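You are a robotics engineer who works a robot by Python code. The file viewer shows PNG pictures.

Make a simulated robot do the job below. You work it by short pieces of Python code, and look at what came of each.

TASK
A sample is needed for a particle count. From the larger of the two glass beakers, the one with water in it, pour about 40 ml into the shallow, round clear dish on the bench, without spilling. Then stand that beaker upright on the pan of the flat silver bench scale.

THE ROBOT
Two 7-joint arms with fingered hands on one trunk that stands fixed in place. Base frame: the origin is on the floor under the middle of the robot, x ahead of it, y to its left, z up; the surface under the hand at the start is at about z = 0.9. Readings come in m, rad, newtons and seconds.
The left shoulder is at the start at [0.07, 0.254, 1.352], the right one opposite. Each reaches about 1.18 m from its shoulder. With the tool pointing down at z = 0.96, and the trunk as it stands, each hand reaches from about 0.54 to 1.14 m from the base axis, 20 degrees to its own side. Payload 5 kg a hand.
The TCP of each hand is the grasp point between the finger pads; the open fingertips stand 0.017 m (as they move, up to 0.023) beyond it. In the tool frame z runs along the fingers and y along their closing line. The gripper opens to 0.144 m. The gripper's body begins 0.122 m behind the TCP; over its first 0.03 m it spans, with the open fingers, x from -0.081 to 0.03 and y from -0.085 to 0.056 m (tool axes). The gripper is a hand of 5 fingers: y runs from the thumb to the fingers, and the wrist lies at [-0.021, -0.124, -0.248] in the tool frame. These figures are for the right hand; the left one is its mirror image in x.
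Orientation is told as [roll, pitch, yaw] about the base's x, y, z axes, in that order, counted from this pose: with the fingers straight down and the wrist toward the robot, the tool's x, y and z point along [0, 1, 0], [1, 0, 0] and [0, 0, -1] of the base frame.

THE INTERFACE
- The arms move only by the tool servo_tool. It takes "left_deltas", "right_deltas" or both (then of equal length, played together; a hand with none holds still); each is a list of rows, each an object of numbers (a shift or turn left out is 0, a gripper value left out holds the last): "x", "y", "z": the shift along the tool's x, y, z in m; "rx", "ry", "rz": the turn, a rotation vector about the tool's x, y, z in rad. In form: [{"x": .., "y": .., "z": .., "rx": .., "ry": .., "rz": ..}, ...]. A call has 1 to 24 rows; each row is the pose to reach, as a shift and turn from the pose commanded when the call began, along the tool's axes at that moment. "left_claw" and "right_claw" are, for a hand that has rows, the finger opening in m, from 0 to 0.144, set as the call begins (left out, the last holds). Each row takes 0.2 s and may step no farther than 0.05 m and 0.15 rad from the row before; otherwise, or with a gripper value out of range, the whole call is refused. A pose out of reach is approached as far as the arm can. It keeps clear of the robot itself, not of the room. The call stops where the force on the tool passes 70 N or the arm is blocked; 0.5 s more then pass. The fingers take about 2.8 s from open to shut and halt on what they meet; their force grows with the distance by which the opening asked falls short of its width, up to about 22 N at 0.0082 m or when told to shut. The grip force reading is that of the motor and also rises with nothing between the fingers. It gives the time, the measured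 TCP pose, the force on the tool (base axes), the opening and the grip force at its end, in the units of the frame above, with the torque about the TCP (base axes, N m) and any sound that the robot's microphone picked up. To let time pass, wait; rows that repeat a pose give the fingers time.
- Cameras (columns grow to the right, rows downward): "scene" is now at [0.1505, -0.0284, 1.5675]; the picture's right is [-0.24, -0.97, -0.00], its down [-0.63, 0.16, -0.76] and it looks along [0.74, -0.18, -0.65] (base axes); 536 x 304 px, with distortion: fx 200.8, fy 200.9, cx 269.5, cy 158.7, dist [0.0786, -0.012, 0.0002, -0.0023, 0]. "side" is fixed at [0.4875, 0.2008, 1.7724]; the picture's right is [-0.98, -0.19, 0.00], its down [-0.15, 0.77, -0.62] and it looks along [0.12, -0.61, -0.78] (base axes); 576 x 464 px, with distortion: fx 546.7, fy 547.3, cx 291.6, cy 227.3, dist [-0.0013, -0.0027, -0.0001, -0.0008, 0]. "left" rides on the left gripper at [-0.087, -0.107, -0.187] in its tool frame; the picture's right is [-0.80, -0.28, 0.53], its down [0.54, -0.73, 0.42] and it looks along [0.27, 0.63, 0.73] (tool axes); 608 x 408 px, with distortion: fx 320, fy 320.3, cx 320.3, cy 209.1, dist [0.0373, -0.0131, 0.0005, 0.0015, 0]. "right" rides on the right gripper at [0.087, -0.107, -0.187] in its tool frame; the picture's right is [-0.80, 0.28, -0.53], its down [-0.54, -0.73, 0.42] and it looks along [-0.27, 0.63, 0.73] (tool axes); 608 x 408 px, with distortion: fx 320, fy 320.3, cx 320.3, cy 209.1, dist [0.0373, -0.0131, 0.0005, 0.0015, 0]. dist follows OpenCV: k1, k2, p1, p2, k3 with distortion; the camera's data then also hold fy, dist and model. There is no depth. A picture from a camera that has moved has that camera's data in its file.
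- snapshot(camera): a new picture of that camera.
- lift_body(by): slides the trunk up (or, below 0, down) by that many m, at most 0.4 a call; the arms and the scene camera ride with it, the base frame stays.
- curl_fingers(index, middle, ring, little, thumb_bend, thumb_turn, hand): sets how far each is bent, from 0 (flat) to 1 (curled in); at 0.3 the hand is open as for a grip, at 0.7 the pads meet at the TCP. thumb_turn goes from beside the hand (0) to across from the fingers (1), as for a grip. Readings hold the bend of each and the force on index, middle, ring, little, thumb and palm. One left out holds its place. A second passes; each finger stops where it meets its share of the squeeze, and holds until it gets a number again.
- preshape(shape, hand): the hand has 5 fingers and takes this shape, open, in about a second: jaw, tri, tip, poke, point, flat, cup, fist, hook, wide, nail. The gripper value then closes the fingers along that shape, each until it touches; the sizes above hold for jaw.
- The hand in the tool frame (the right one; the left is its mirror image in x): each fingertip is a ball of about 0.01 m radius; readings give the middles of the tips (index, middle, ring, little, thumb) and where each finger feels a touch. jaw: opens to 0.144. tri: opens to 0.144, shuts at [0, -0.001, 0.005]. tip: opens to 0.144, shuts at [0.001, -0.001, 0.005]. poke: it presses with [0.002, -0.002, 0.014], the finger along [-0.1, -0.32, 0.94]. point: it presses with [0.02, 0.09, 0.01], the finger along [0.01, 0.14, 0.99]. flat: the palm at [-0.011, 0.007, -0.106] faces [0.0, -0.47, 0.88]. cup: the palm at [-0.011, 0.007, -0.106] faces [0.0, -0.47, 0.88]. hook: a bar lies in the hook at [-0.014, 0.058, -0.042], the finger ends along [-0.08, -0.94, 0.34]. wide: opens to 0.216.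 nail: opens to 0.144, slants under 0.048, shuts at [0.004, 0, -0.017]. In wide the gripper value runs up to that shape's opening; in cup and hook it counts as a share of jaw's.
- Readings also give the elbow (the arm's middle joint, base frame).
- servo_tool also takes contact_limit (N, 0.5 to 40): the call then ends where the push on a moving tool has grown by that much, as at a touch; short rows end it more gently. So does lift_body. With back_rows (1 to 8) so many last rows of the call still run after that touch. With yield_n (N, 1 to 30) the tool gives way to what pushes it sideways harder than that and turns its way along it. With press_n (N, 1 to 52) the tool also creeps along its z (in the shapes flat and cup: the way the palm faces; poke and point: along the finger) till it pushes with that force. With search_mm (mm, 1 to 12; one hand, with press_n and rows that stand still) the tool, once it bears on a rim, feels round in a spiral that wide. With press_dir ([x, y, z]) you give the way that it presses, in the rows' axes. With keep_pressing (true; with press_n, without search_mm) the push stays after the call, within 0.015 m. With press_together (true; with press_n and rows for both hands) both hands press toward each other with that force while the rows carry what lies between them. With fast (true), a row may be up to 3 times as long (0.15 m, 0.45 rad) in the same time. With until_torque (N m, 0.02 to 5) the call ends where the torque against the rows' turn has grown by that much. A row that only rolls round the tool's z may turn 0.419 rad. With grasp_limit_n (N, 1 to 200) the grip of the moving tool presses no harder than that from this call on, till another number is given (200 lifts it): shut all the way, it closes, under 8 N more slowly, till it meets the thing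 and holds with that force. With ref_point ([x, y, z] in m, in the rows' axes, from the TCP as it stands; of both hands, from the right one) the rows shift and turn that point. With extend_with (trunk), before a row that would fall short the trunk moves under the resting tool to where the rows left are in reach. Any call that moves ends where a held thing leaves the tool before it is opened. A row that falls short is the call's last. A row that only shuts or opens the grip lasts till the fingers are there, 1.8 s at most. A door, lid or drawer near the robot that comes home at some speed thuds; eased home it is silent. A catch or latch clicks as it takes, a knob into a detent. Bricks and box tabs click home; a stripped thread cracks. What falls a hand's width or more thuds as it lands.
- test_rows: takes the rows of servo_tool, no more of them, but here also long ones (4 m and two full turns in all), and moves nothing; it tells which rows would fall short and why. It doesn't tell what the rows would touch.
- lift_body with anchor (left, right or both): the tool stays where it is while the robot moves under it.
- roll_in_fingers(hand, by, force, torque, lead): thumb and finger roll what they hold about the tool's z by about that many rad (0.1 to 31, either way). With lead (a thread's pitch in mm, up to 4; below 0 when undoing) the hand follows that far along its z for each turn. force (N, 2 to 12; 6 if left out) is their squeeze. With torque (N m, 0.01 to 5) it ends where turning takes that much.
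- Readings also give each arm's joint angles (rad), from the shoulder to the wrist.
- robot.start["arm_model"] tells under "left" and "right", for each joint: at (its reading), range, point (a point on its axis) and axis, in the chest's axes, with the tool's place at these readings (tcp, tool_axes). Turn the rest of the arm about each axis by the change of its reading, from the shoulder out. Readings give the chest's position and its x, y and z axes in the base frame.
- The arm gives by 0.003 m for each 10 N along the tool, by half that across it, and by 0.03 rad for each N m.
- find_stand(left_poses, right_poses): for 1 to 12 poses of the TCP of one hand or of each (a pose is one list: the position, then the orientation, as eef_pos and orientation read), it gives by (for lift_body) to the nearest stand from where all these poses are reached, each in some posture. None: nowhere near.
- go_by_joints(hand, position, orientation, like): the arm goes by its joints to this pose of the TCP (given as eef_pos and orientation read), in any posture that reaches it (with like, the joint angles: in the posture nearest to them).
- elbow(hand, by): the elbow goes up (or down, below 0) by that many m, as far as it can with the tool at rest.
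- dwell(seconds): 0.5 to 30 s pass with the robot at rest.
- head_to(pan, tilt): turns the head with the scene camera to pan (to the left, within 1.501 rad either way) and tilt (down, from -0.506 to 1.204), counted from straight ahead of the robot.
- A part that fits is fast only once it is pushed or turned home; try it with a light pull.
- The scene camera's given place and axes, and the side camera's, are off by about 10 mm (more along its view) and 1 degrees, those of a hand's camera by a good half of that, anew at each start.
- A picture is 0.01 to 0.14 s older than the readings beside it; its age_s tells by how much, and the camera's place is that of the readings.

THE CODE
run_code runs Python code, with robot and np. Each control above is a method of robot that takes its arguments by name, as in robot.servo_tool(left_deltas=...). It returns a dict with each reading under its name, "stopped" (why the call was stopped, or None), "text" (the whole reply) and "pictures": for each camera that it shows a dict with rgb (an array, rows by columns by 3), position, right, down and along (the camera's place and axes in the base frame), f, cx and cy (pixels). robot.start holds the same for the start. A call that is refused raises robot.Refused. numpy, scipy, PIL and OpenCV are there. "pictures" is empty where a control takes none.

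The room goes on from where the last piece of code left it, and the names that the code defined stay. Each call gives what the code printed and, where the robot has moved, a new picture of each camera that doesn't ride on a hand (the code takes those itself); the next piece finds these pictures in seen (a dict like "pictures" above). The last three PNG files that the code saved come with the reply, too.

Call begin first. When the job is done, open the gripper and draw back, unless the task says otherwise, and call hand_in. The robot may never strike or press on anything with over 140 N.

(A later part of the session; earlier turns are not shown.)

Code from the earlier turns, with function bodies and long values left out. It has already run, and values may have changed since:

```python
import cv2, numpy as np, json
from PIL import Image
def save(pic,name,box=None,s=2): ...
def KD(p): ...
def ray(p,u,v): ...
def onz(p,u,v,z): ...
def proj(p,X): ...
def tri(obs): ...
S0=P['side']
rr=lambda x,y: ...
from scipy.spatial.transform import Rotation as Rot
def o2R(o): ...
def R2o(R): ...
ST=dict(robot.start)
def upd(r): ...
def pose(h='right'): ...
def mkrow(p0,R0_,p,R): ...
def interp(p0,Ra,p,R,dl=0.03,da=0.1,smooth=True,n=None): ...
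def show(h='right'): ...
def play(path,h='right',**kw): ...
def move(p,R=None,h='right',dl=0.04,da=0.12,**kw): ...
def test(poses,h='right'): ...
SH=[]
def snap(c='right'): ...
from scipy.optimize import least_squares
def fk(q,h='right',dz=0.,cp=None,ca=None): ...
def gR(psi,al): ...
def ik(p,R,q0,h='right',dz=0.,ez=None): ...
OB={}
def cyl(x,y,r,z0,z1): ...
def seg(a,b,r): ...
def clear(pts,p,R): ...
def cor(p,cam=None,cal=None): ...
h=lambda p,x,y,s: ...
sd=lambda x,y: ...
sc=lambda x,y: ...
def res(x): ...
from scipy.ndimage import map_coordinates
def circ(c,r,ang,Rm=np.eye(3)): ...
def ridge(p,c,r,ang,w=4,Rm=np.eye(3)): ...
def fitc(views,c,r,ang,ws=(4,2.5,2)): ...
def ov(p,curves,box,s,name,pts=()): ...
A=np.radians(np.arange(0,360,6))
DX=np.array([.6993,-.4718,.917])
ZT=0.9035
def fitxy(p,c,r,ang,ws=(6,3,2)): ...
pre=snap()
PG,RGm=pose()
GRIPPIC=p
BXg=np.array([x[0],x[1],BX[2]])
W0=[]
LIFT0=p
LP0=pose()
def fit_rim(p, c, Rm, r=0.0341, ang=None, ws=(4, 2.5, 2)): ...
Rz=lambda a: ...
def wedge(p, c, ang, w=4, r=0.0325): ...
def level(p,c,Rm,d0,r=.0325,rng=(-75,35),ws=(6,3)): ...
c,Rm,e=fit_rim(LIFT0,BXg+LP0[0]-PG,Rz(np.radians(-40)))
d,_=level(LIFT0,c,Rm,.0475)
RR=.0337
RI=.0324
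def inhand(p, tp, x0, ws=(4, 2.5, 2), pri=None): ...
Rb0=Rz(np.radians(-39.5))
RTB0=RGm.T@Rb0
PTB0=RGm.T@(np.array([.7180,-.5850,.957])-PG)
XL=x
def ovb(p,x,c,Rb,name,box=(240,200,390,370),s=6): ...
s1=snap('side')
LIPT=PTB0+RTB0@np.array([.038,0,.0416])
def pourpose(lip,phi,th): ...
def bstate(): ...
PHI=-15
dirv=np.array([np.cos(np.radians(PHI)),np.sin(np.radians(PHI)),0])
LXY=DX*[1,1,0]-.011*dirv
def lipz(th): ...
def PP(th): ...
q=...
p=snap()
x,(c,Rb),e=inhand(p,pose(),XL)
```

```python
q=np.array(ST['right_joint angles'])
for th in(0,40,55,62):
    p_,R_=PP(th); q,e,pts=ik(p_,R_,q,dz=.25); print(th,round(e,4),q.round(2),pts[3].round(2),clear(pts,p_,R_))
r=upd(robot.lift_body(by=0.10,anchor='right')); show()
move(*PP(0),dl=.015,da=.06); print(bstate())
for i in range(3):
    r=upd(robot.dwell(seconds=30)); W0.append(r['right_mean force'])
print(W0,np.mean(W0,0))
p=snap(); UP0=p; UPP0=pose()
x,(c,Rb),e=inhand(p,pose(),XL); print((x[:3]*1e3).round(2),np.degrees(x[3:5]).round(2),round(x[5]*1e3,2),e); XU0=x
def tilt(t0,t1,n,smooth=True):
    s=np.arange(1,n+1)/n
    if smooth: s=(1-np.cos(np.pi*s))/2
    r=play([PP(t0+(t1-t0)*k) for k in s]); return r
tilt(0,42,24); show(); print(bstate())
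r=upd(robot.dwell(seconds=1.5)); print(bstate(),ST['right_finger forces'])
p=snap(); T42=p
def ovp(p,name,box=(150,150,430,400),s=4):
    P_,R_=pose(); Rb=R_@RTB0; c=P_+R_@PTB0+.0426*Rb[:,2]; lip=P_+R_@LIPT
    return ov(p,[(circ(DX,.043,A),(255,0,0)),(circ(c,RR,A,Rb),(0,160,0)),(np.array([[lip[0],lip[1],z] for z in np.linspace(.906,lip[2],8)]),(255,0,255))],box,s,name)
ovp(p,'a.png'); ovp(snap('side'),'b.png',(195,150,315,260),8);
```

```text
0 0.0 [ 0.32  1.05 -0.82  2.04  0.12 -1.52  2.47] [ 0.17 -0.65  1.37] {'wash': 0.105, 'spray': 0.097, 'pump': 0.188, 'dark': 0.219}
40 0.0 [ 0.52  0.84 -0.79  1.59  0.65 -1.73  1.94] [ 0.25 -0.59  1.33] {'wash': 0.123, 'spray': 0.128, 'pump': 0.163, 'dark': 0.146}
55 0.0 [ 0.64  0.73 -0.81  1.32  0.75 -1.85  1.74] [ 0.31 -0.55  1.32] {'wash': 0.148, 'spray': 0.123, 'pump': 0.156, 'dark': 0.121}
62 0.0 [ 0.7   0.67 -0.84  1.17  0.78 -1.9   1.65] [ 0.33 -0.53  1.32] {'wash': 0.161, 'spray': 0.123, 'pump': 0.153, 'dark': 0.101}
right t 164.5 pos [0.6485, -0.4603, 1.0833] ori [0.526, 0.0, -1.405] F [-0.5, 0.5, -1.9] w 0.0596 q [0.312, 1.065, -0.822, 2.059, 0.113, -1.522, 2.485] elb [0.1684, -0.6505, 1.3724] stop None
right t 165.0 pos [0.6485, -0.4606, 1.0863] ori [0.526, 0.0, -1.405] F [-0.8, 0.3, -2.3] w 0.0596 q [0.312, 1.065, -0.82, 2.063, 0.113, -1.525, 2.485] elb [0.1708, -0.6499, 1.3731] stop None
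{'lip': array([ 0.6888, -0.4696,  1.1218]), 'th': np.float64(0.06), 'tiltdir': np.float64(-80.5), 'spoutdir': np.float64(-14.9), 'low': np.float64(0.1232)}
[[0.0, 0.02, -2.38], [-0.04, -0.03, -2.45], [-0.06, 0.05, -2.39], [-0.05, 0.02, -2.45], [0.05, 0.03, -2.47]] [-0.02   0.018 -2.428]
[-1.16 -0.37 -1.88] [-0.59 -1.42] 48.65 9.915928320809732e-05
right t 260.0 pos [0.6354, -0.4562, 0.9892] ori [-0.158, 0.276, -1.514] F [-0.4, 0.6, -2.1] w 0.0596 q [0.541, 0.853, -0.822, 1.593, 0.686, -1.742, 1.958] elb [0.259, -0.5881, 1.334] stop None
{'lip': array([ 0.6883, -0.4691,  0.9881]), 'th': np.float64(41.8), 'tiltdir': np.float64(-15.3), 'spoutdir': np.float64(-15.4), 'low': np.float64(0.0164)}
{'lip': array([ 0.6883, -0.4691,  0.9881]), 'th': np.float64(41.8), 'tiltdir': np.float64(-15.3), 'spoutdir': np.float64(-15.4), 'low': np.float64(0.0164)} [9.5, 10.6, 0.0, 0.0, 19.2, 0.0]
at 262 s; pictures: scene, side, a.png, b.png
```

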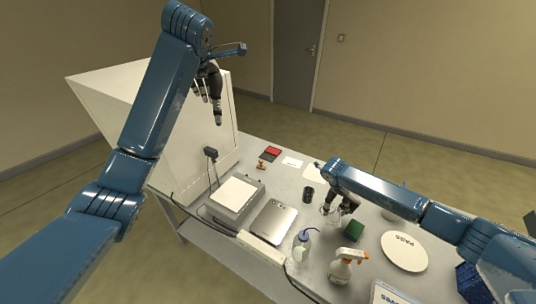

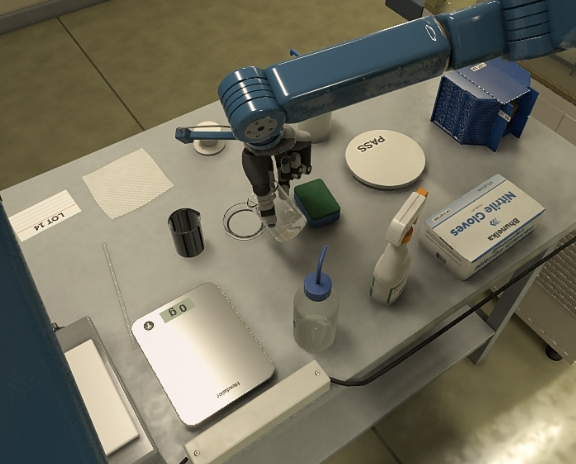

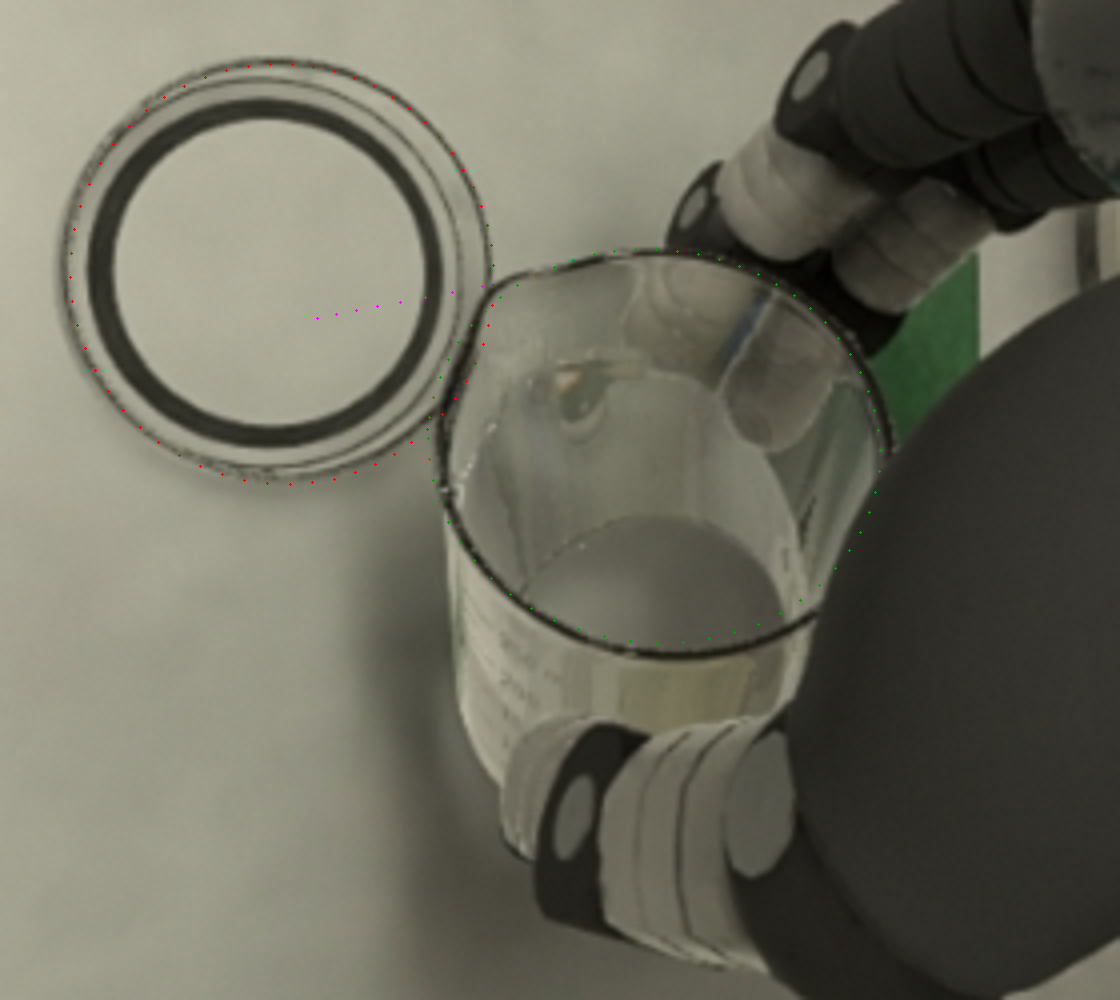

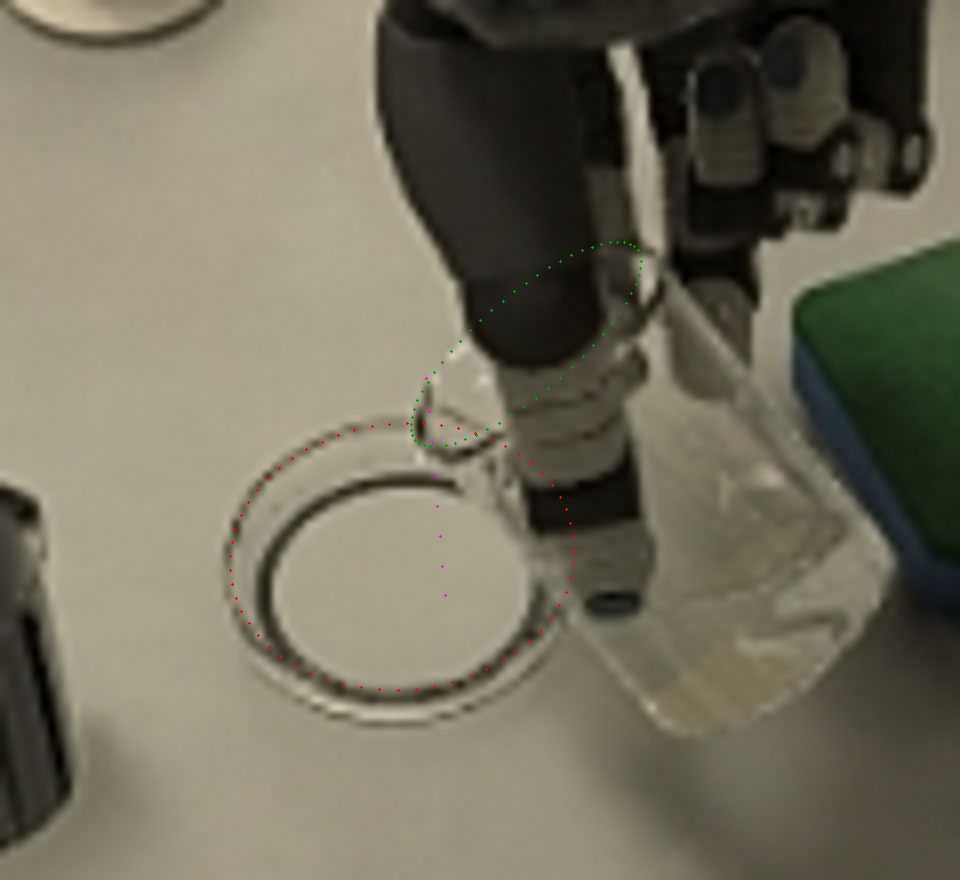

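```python
def rimfit(p,tp,x0,ws=(5,3,2)):
    P_,R_=tp; pc=cor(p); x=np.array(x0[:5],float)
    def model(x):
        Rb=R_@RTB0@Rot.from_rotvec([x[3],x[4],0]).as_matrix()
        g=P_+R_@(PTB0+RTB0@x[:3]); return g+.0426*Rb[:,2],Rb
    ang=np.radians(np.r_[np.arange(33,180,3),np.arange(236,256,3),np.arange(312,328,3)])
    for w in ws:
        c,Rb=model(x); e=ridge(p,c,RR,ang,w,Rb); D=np.array([ray(pc,*u)[1] for u in e])
        def f(x):
            c,Rb=model(x); n=Rb[:,2]; o=pc['position']
            Q=o+D*(((c-o)@n)/(D@n))[:,None]
            return np.r_[(np.linalg.norm(Q-c,axis=1)-RR)/.0003,(x[:3]-XU0[:3])/.0004]
        s=least_squares(f,x,loss='cauchy',x_scale=[.001]*3+[.02]*2); x=s.x
    return x,model(x)
for nm,pp,tp in(('up',UP0,UPP0),('42',T42,pose())):
    x,(c,Rb)=rimfit(pp,tp,XU0); print(nm,(x[:3]*1e3).round(2),np.degrees(x[3:5]).round(2))
r=upd(robot.dwell(seconds=8)); p=snap(); x,(c,Rb)=rimfit(p,pose(),XU0); print((x[:3]*1e3).round(2),np.degrees(x[3:5]).round(2)); print(ST['right_fingertips'],ST['right_touch'],ST['right_finger forces'],ST['right_mean force'])
ov(p,[(circ(c,RR,A,Rb),(255,0,0))],(240,195,390,365),6,'a.png')
s1=snap('side'); ov(s1,[(circ(c,RR,A,Rb),(255,0,0)),(circ(c-.095*Rb[:,2],.0335,A,Rb),(0,150,0))],(215,165,315,255),10,'b.png');
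save(np.hstack([UP0['rgb'][190:380,235:395],p['rgb'][190:380,235:395]]),'c.png',None,5)
```

```text
up [-1.08 -0.5  -2.02] [-0.71 -1.45]
42 [-0.93 -0.54 -0.57] [-0.19 -1.74]
[-0.93 -0.53 -0.56] [-0.17 -1.74]
[[0.0125, 0.0408, 0.0057], [-0.0131, 0.0397, 0.0051], [-0.0364, -0.0055, -0.0935], [-0.0522, -0.0081, -0.0994], [-0.0002, -0.044, 0.0034]] [[0.0096, 0.0328, 0.0036], [-0.0122, 0.0314, 0.0061], None, None, [-0.0014, -0.0362, 0.0036]] [9.6, 10.7, 0.0, 0.0, 19.1, 0.0] [-0.01, -0.07, -2.49]
at 270 s; pictures: scene, side, a.png, b.png, c.png
```

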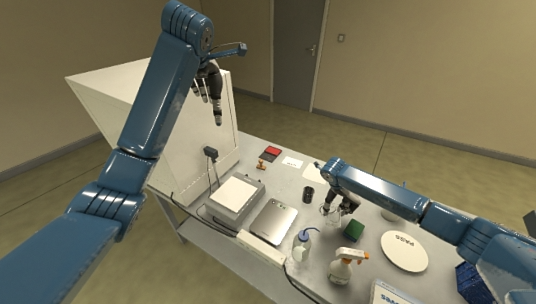

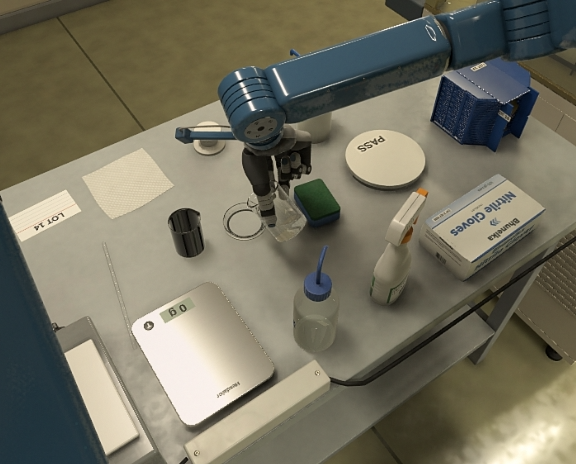

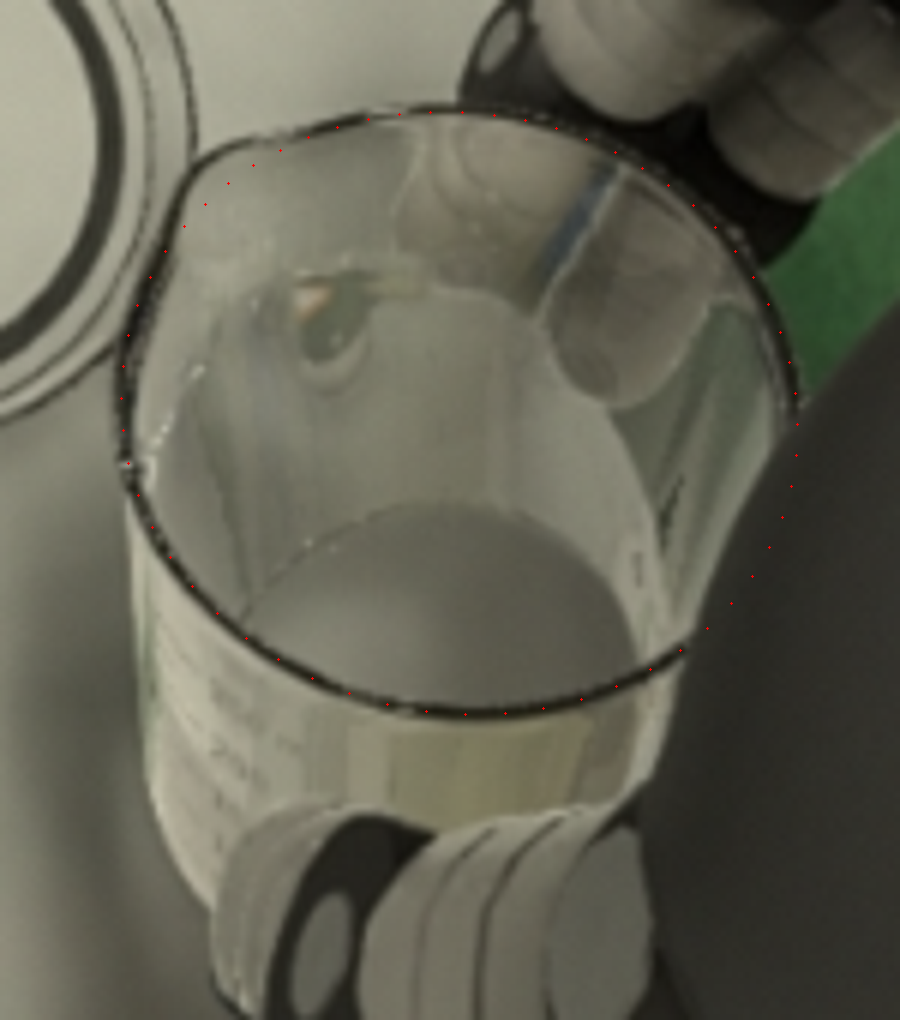

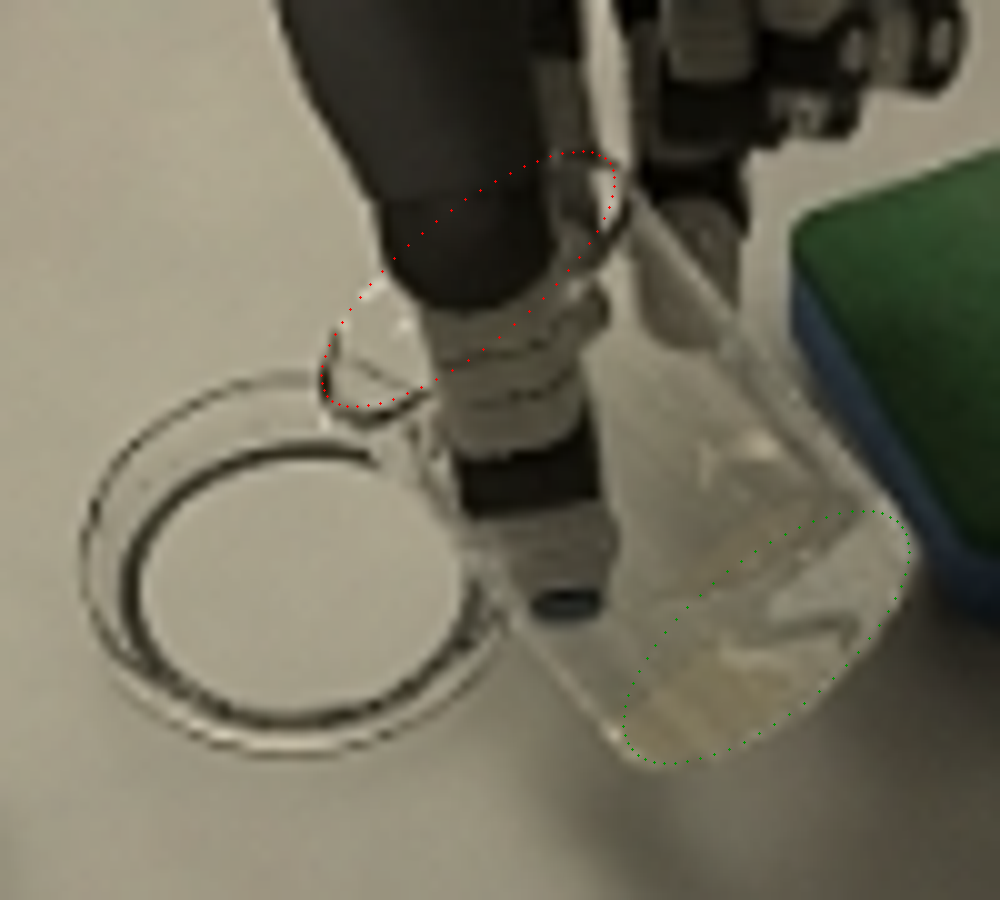

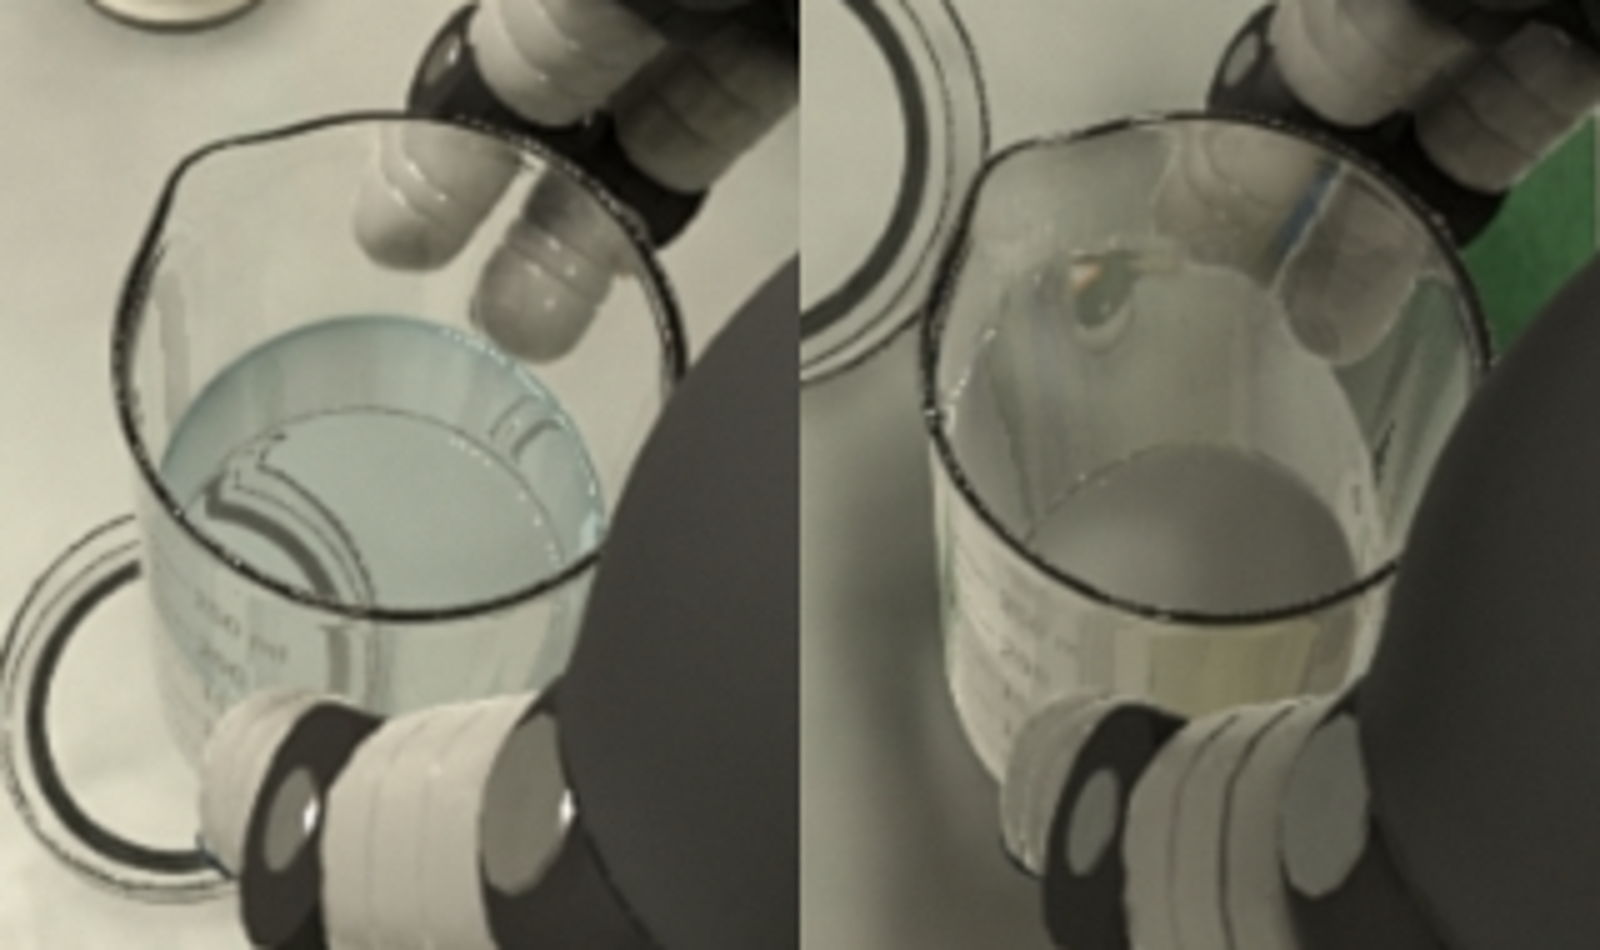

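```python
LXY=DX*[1,1,0]-.007*dirv
def vol(th,Rl,drop,H=.0935,r=RI):
    xs=np.linspace(-r,r,2001); hgt=np.clip(H-drop+(xs-Rl)*np.tan(np.radians(th)),0,None)
    return np.trapezoid(hgt*2*np.sqrt(r*r-xs*xs),xs)*1e6
V0=np.pi*RI**2*(.0935-.0483)*1e6; print(V0)
for Rl,dr in((.0324,0),(.0375,.001),(.039,.004)): print(Rl,[(t,round(V0-vol(t,Rl,dr))) for t in range(48,66,2)])
FR=[]
def frame():
    p=snap(); b=bstate(); im=np.ascontiguousarray(cv2.resize(p['rgb'][150:330,130:330],None,fx=2,fy=2,interpolation=cv2.INTER_CUBIC))
    cv2.putText(im,'%.1f t%.1f'%(b['th'],ST['clock']),(5,350),0,.6,(255,0,0),2); FR.append(im); return b
def sheet(fr,name,n=4):
    fr=list(fr)
    while len(fr)%n: fr.append(fr[0]*0)
    Image.fromarray(np.vstack([np.hstack(fr[i:i+n]) for i in range(0,len(fr),n)])).save(name)
tilt(42,49,7); print(frame())
t=49
for t1 in(51,52.5,54,55):
    tilt(t,t1,2,False); t=t1; print(frame(),ST['stopped'])
s1=snap('side')
for i in range(3):
    upd(robot.dwell(seconds=1)); frame()
sheet(FR,'a.png'); ovp(s1,'b.png',(195,150,315,260),8); print(ST['text'][-300:])
```

```text
149.0659073422654
0.0324 [(48, -41), (50, -32), (52, -23), (54, -12), (56, -1), (58, 11), (60, 23), (62, 35), (64, 47)]
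0.0375 [(48, -19), (50, -9), (52, 2), (54, 14), (56, 26), (58, 39), (60, 50), (62, 62), (64, 73)]
0.039 [(48, -3), (50, 7), (52, 19), (54, 30), (56, 42), (58, 54), (60, 65), (62, 75), (64, 85)]
{'lip': array([ 0.6921, -0.4698,  0.9742]), 'th': np.float64(49.11), 'tiltdir': np.float64(-14.9), 'spoutdir': np.float64(-14.7), 'low': np.float64(0.0115)}
{'lip': array([ 0.693 , -0.4706,  0.973 ]), 'th': np.float64(51.02), 'tiltdir': np.float64(-14.8), 'spoutdir': np.float64(-14.9), 'low': np.float64(0.0128)} None
{'lip': array([ 0.6946, -0.4691,  0.9703]), 'th': np.float64(52.45), 'tiltdir': np.float64(-14.8), 'spoutdir': np.float64(-14.8), 'low': np.float64(0.012)} None
{'lip': array([ 0.6897, -0.4697,  0.9674]), 'th': np.float64(53.84), 'tiltdir': np.float64(-15.3), 'spoutdir': np.float64(-15.4), 'low': np.float64(0.011)} None
{'lip': array([ 0.6932, -0.4704,  0.9664]), 'th': np.float64(55.24), 'tiltdir': np.float64(-15.2), 'spoutdir': np.float64(-15.1), 'low': np.float64(0.012)} None
ight_joint angles: [0.648, 0.752, -0.84, 1.34, 0.778, -1.847, 1.763]
right_elbow: [0.3078, -0.5551, 1.3326]
trunk travel left (down, up): [-0.7, 0.24]
chest position: [0.01, -0.0026, 1.6022]
chest axes: [[1.0, 0.0, -0.0064], [0.0, 1.0, 0.0022], [0.0064, -0.0022, 1.0]]
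head pan, tilt: [-0.246, 0.703]
at 278 s; pictures: scene, side, a.png, b.png
```

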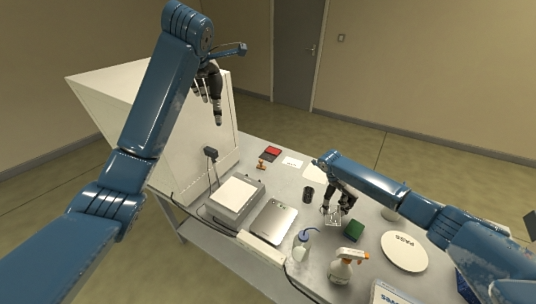

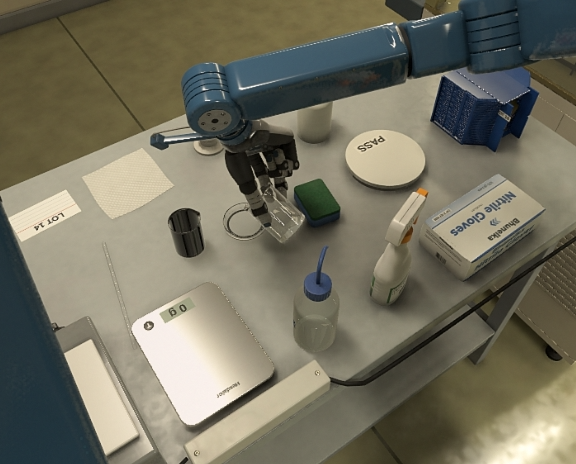

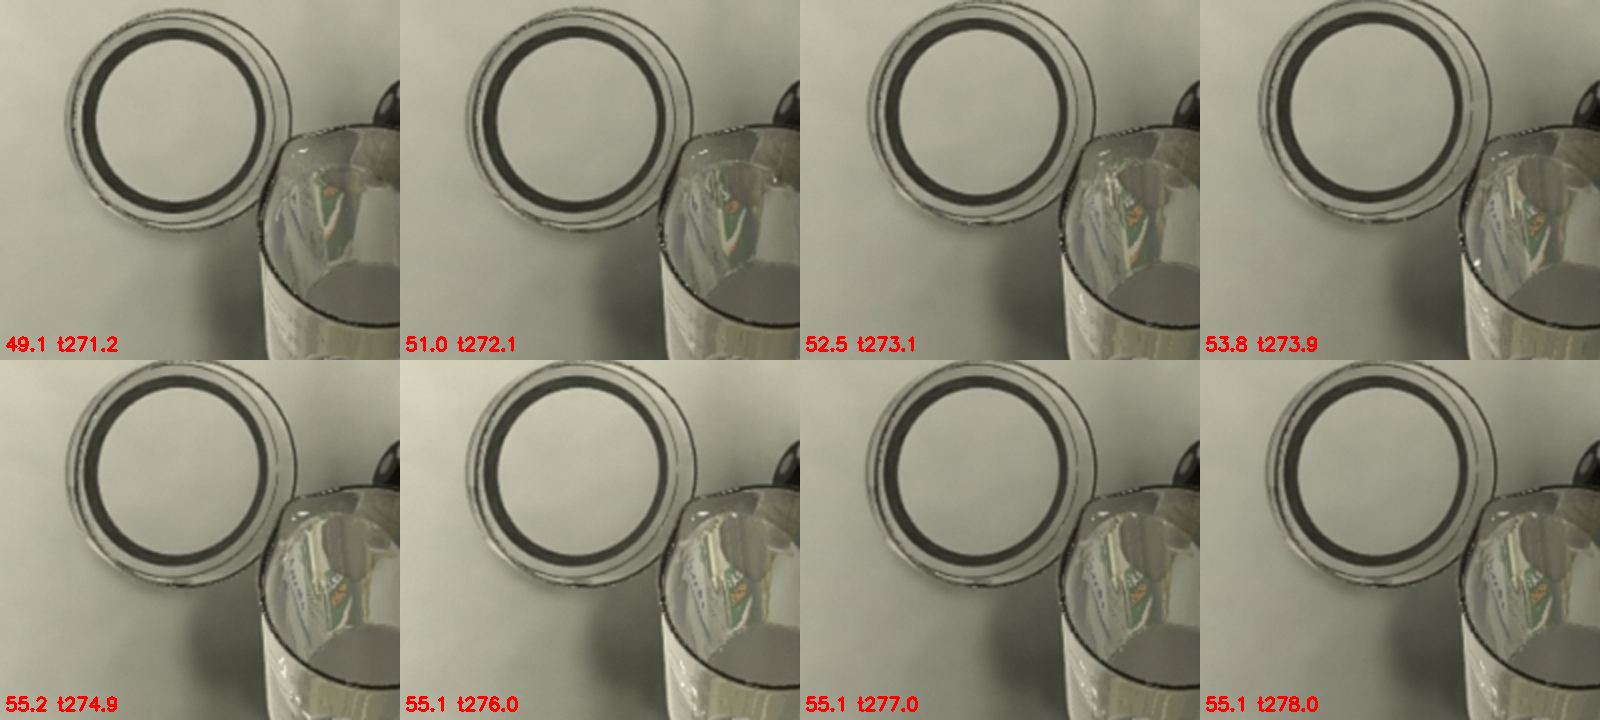

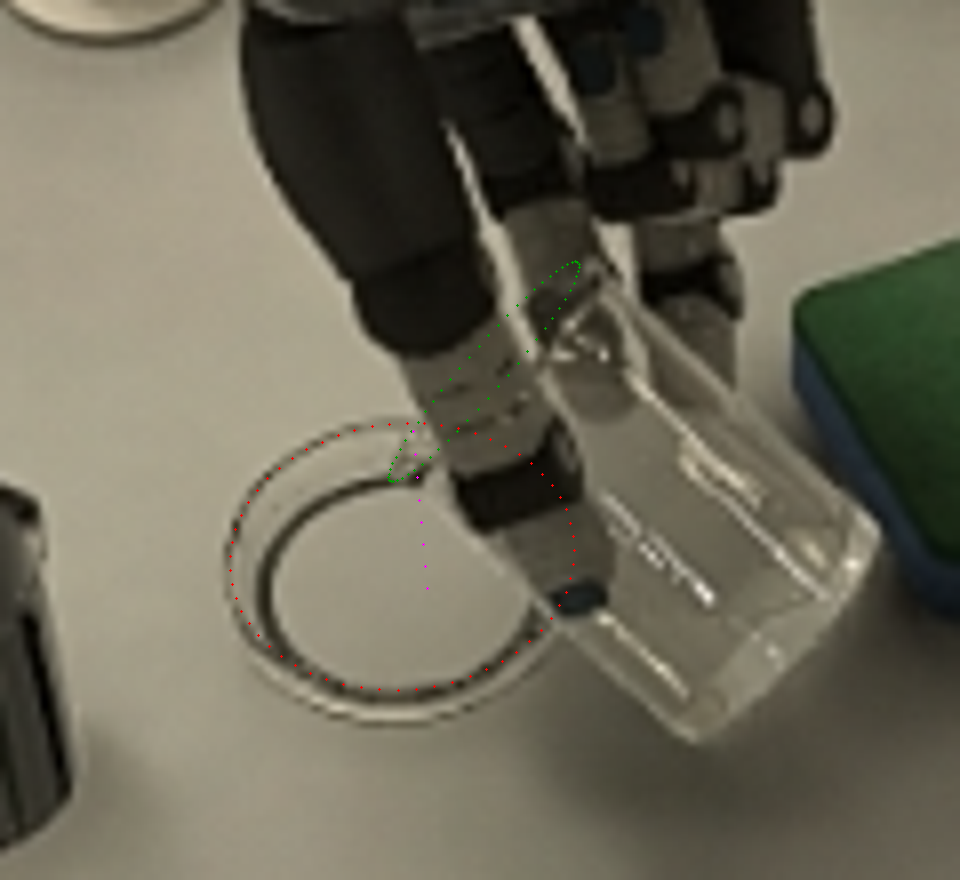

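```python
FR=[]
def frame():
    p=snap(); b=bstate(); im=np.ascontiguousarray(cv2.resize(p['rgb'][135:315,130:330],None,fx=2,fy=2,interpolation=cv2.INTER_CUBIC))
    cv2.putText(im,'%.1f t%.1f'%(b['th'],ST['clock']),(5,350),0,.6,(255,0,0),2); FR.append(im); return b
t=55
for t1 in(56,57,58,59):
    tilt(t,t1,2,False); t=t1; print(frame(),ST['stopped'])
s1=snap('side'); p1=SH[-2]
for i in range(4):
    upd(robot.dwell(seconds=.7)); frame()
sheet(FR,'a.png'); ovp(s1,'b.png',(195,150,315,260),8); save(SH[-1],'c.png',(140,130,400,380),4); print(ST['text'][-200:])
```

```text
{'lip': array([ 0.693 , -0.47  ,  0.9654]), 'th': np.float64(55.94), 'tiltdir': np.float64(-15.0), 'spoutdir': np.float64(-14.8), 'low': np.float64(0.0119)} None
{'lip': array([ 0.6938, -0.4695,  0.9643]), 'th': np.float64(57.07), 'tiltdir': np.float64(-14.6), 'spoutdir': np.float64(-14.7), 'low': np.float64(0.0125)} None
{'lip': array([ 0.6914, -0.4707,  0.9625]), 'th': np.float64(58.09), 'tiltdir': np.float64(-15.3), 'spoutdir': np.float64(-15.4), 'low': np.float64(0.0121)} None
{'lip': array([ 0.6942, -0.4704,  0.9612]), 'th': np.float64(58.83), 'tiltdir': np.float64(-15.1), 'spoutdir': np.float64(-15.1), 'low': np.float64(0.0118)} None
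3319]
trunk travel left (down, up): [-0.7, 0.24]
chest position: [0.0096, -0.0041, 1.6014]
chest axes: [[1.0, 0.0, -0.0064], [0.0, 1.0, 0.0021], [0.0064, -0.0021, 1.0]]
head pan, tilt: [-0.246, 0.703]
at 285 s; pictures: scene, side, a.png, b.png, c.png
```

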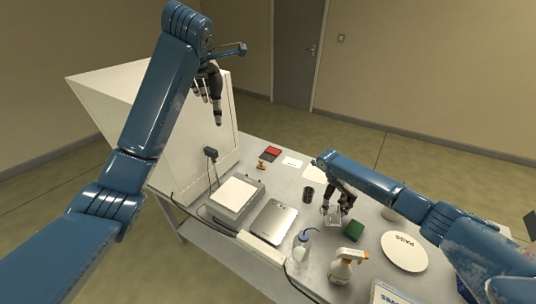

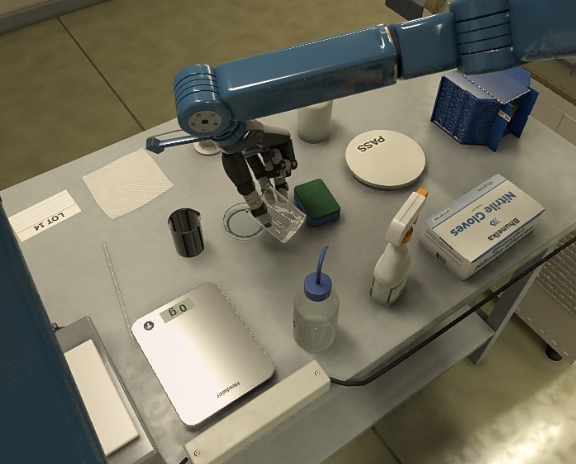

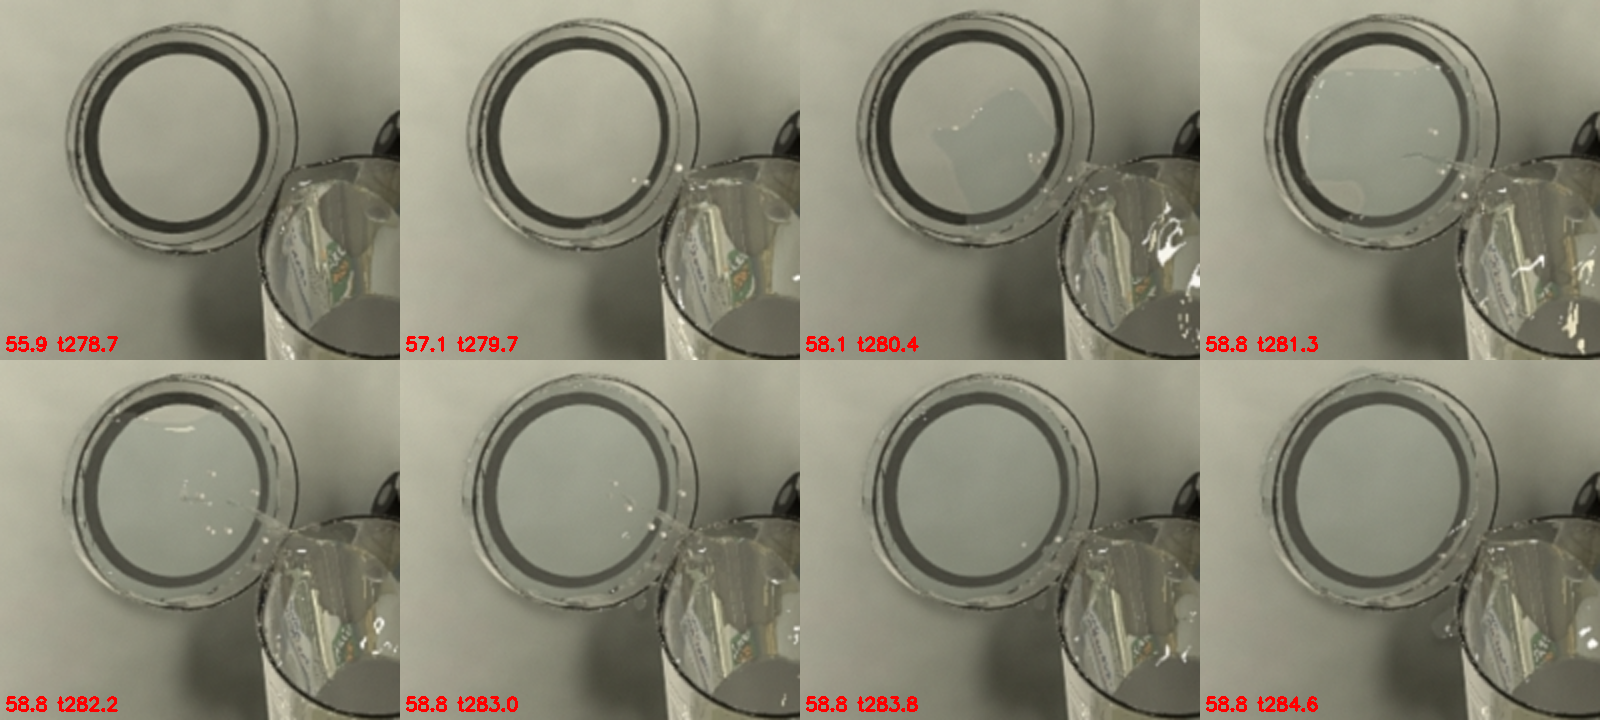

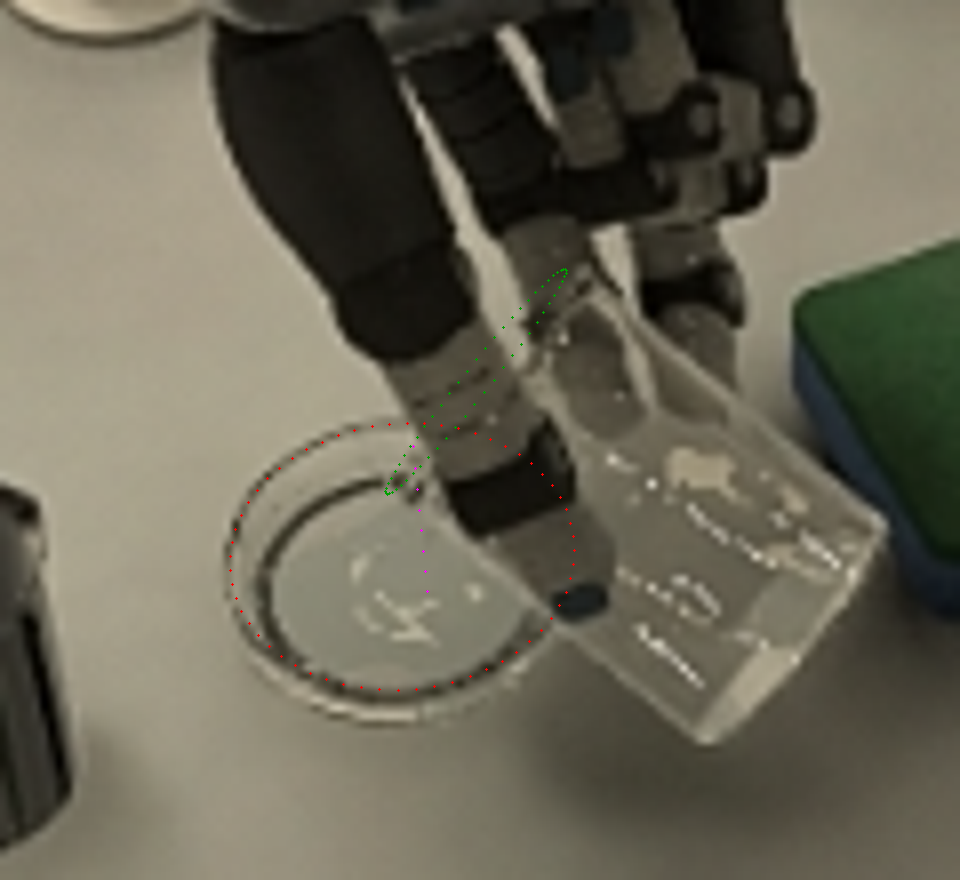

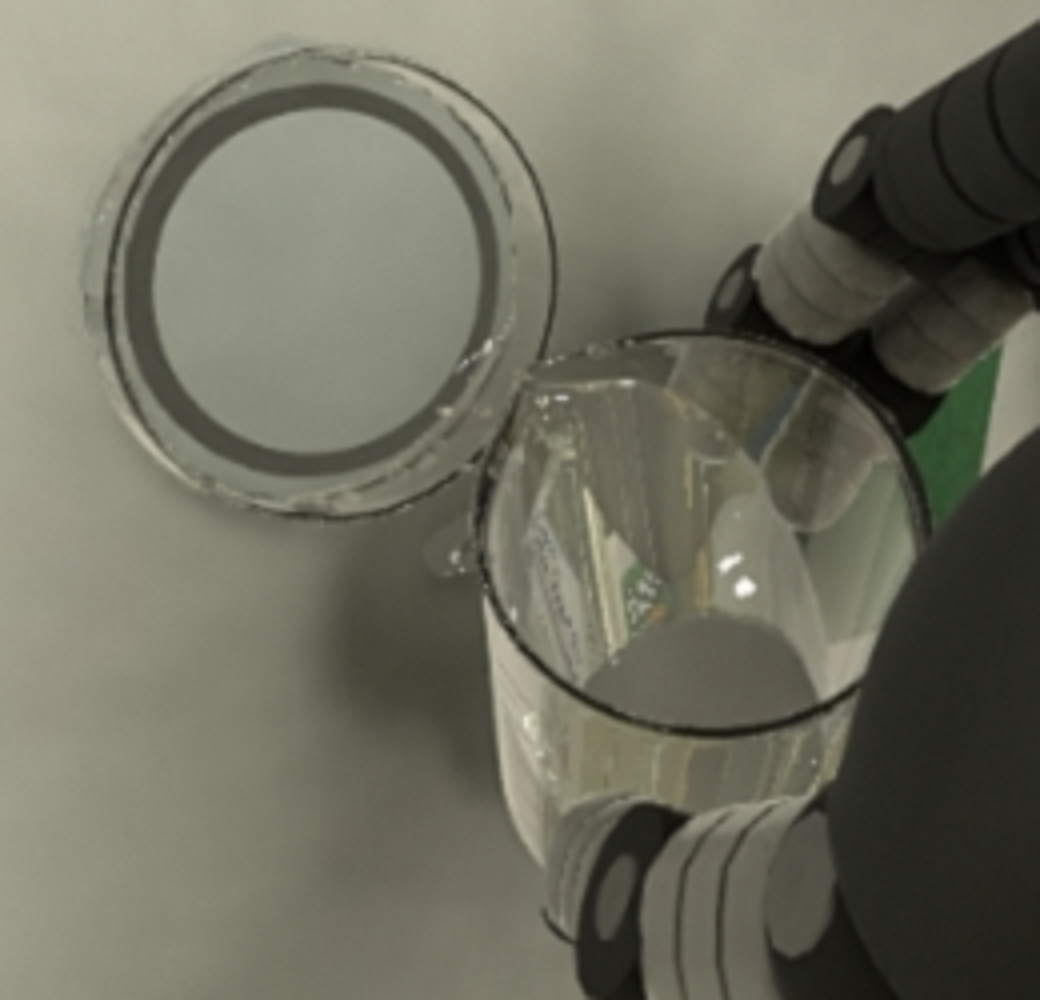

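```python
FR=[]
r=play([PP(t) for t in(56,52,48,45,43)]); print(frame()); pa=SH[-1]
tilt(43,0,20); print(bstate())
upd(robot.dwell(seconds=3)); p=snap(); U1=p; UP1=pose()
x,(c,Rb),e=inhand(p,pose(),np.r_[XU0[:5],.054],ws=(5,3,2)); print((x[:3]*1e3).round(2),np.degrees(x[3:5]).round(2),round(x[5]*1e3,2),e,'ml',(x[5]-.0488)*np.pi*RI**2*1e6)
save(pa,'a.png',(140,130,400,380),4); ovb(p,x,c,Rb,'b.png',(210,190,390,390),5)
s1=snap('side'); save(np.hstack([S0['rgb'][170:270,205:305],s1['rgb'][170:270,205:305]]),'c.png',None,8)
```

```text
{'lip': array([ 0.6909, -0.4696,  0.9816]), 'th': np.float64(43.28), 'tiltdir': np.float64(-15.1), 'spoutdir': np.float64(-14.8), 'low': np.float64(0.0116)}
{'lip': array([ 0.6947, -0.4683,  1.1213]), 'th': np.float64(0.24), 'tiltdir': np.float64(85.3), 'spoutdir': np.float64(-15.0), 'low': np.float64(0.1226)}
[-1.25 -0.05  1.21] [ 0.14 -2.13] 54.2 7.028511241333191e-05 ml 17.816602560969788
at 297 s; pictures: scene, side, a.png, b.png, c.png
```

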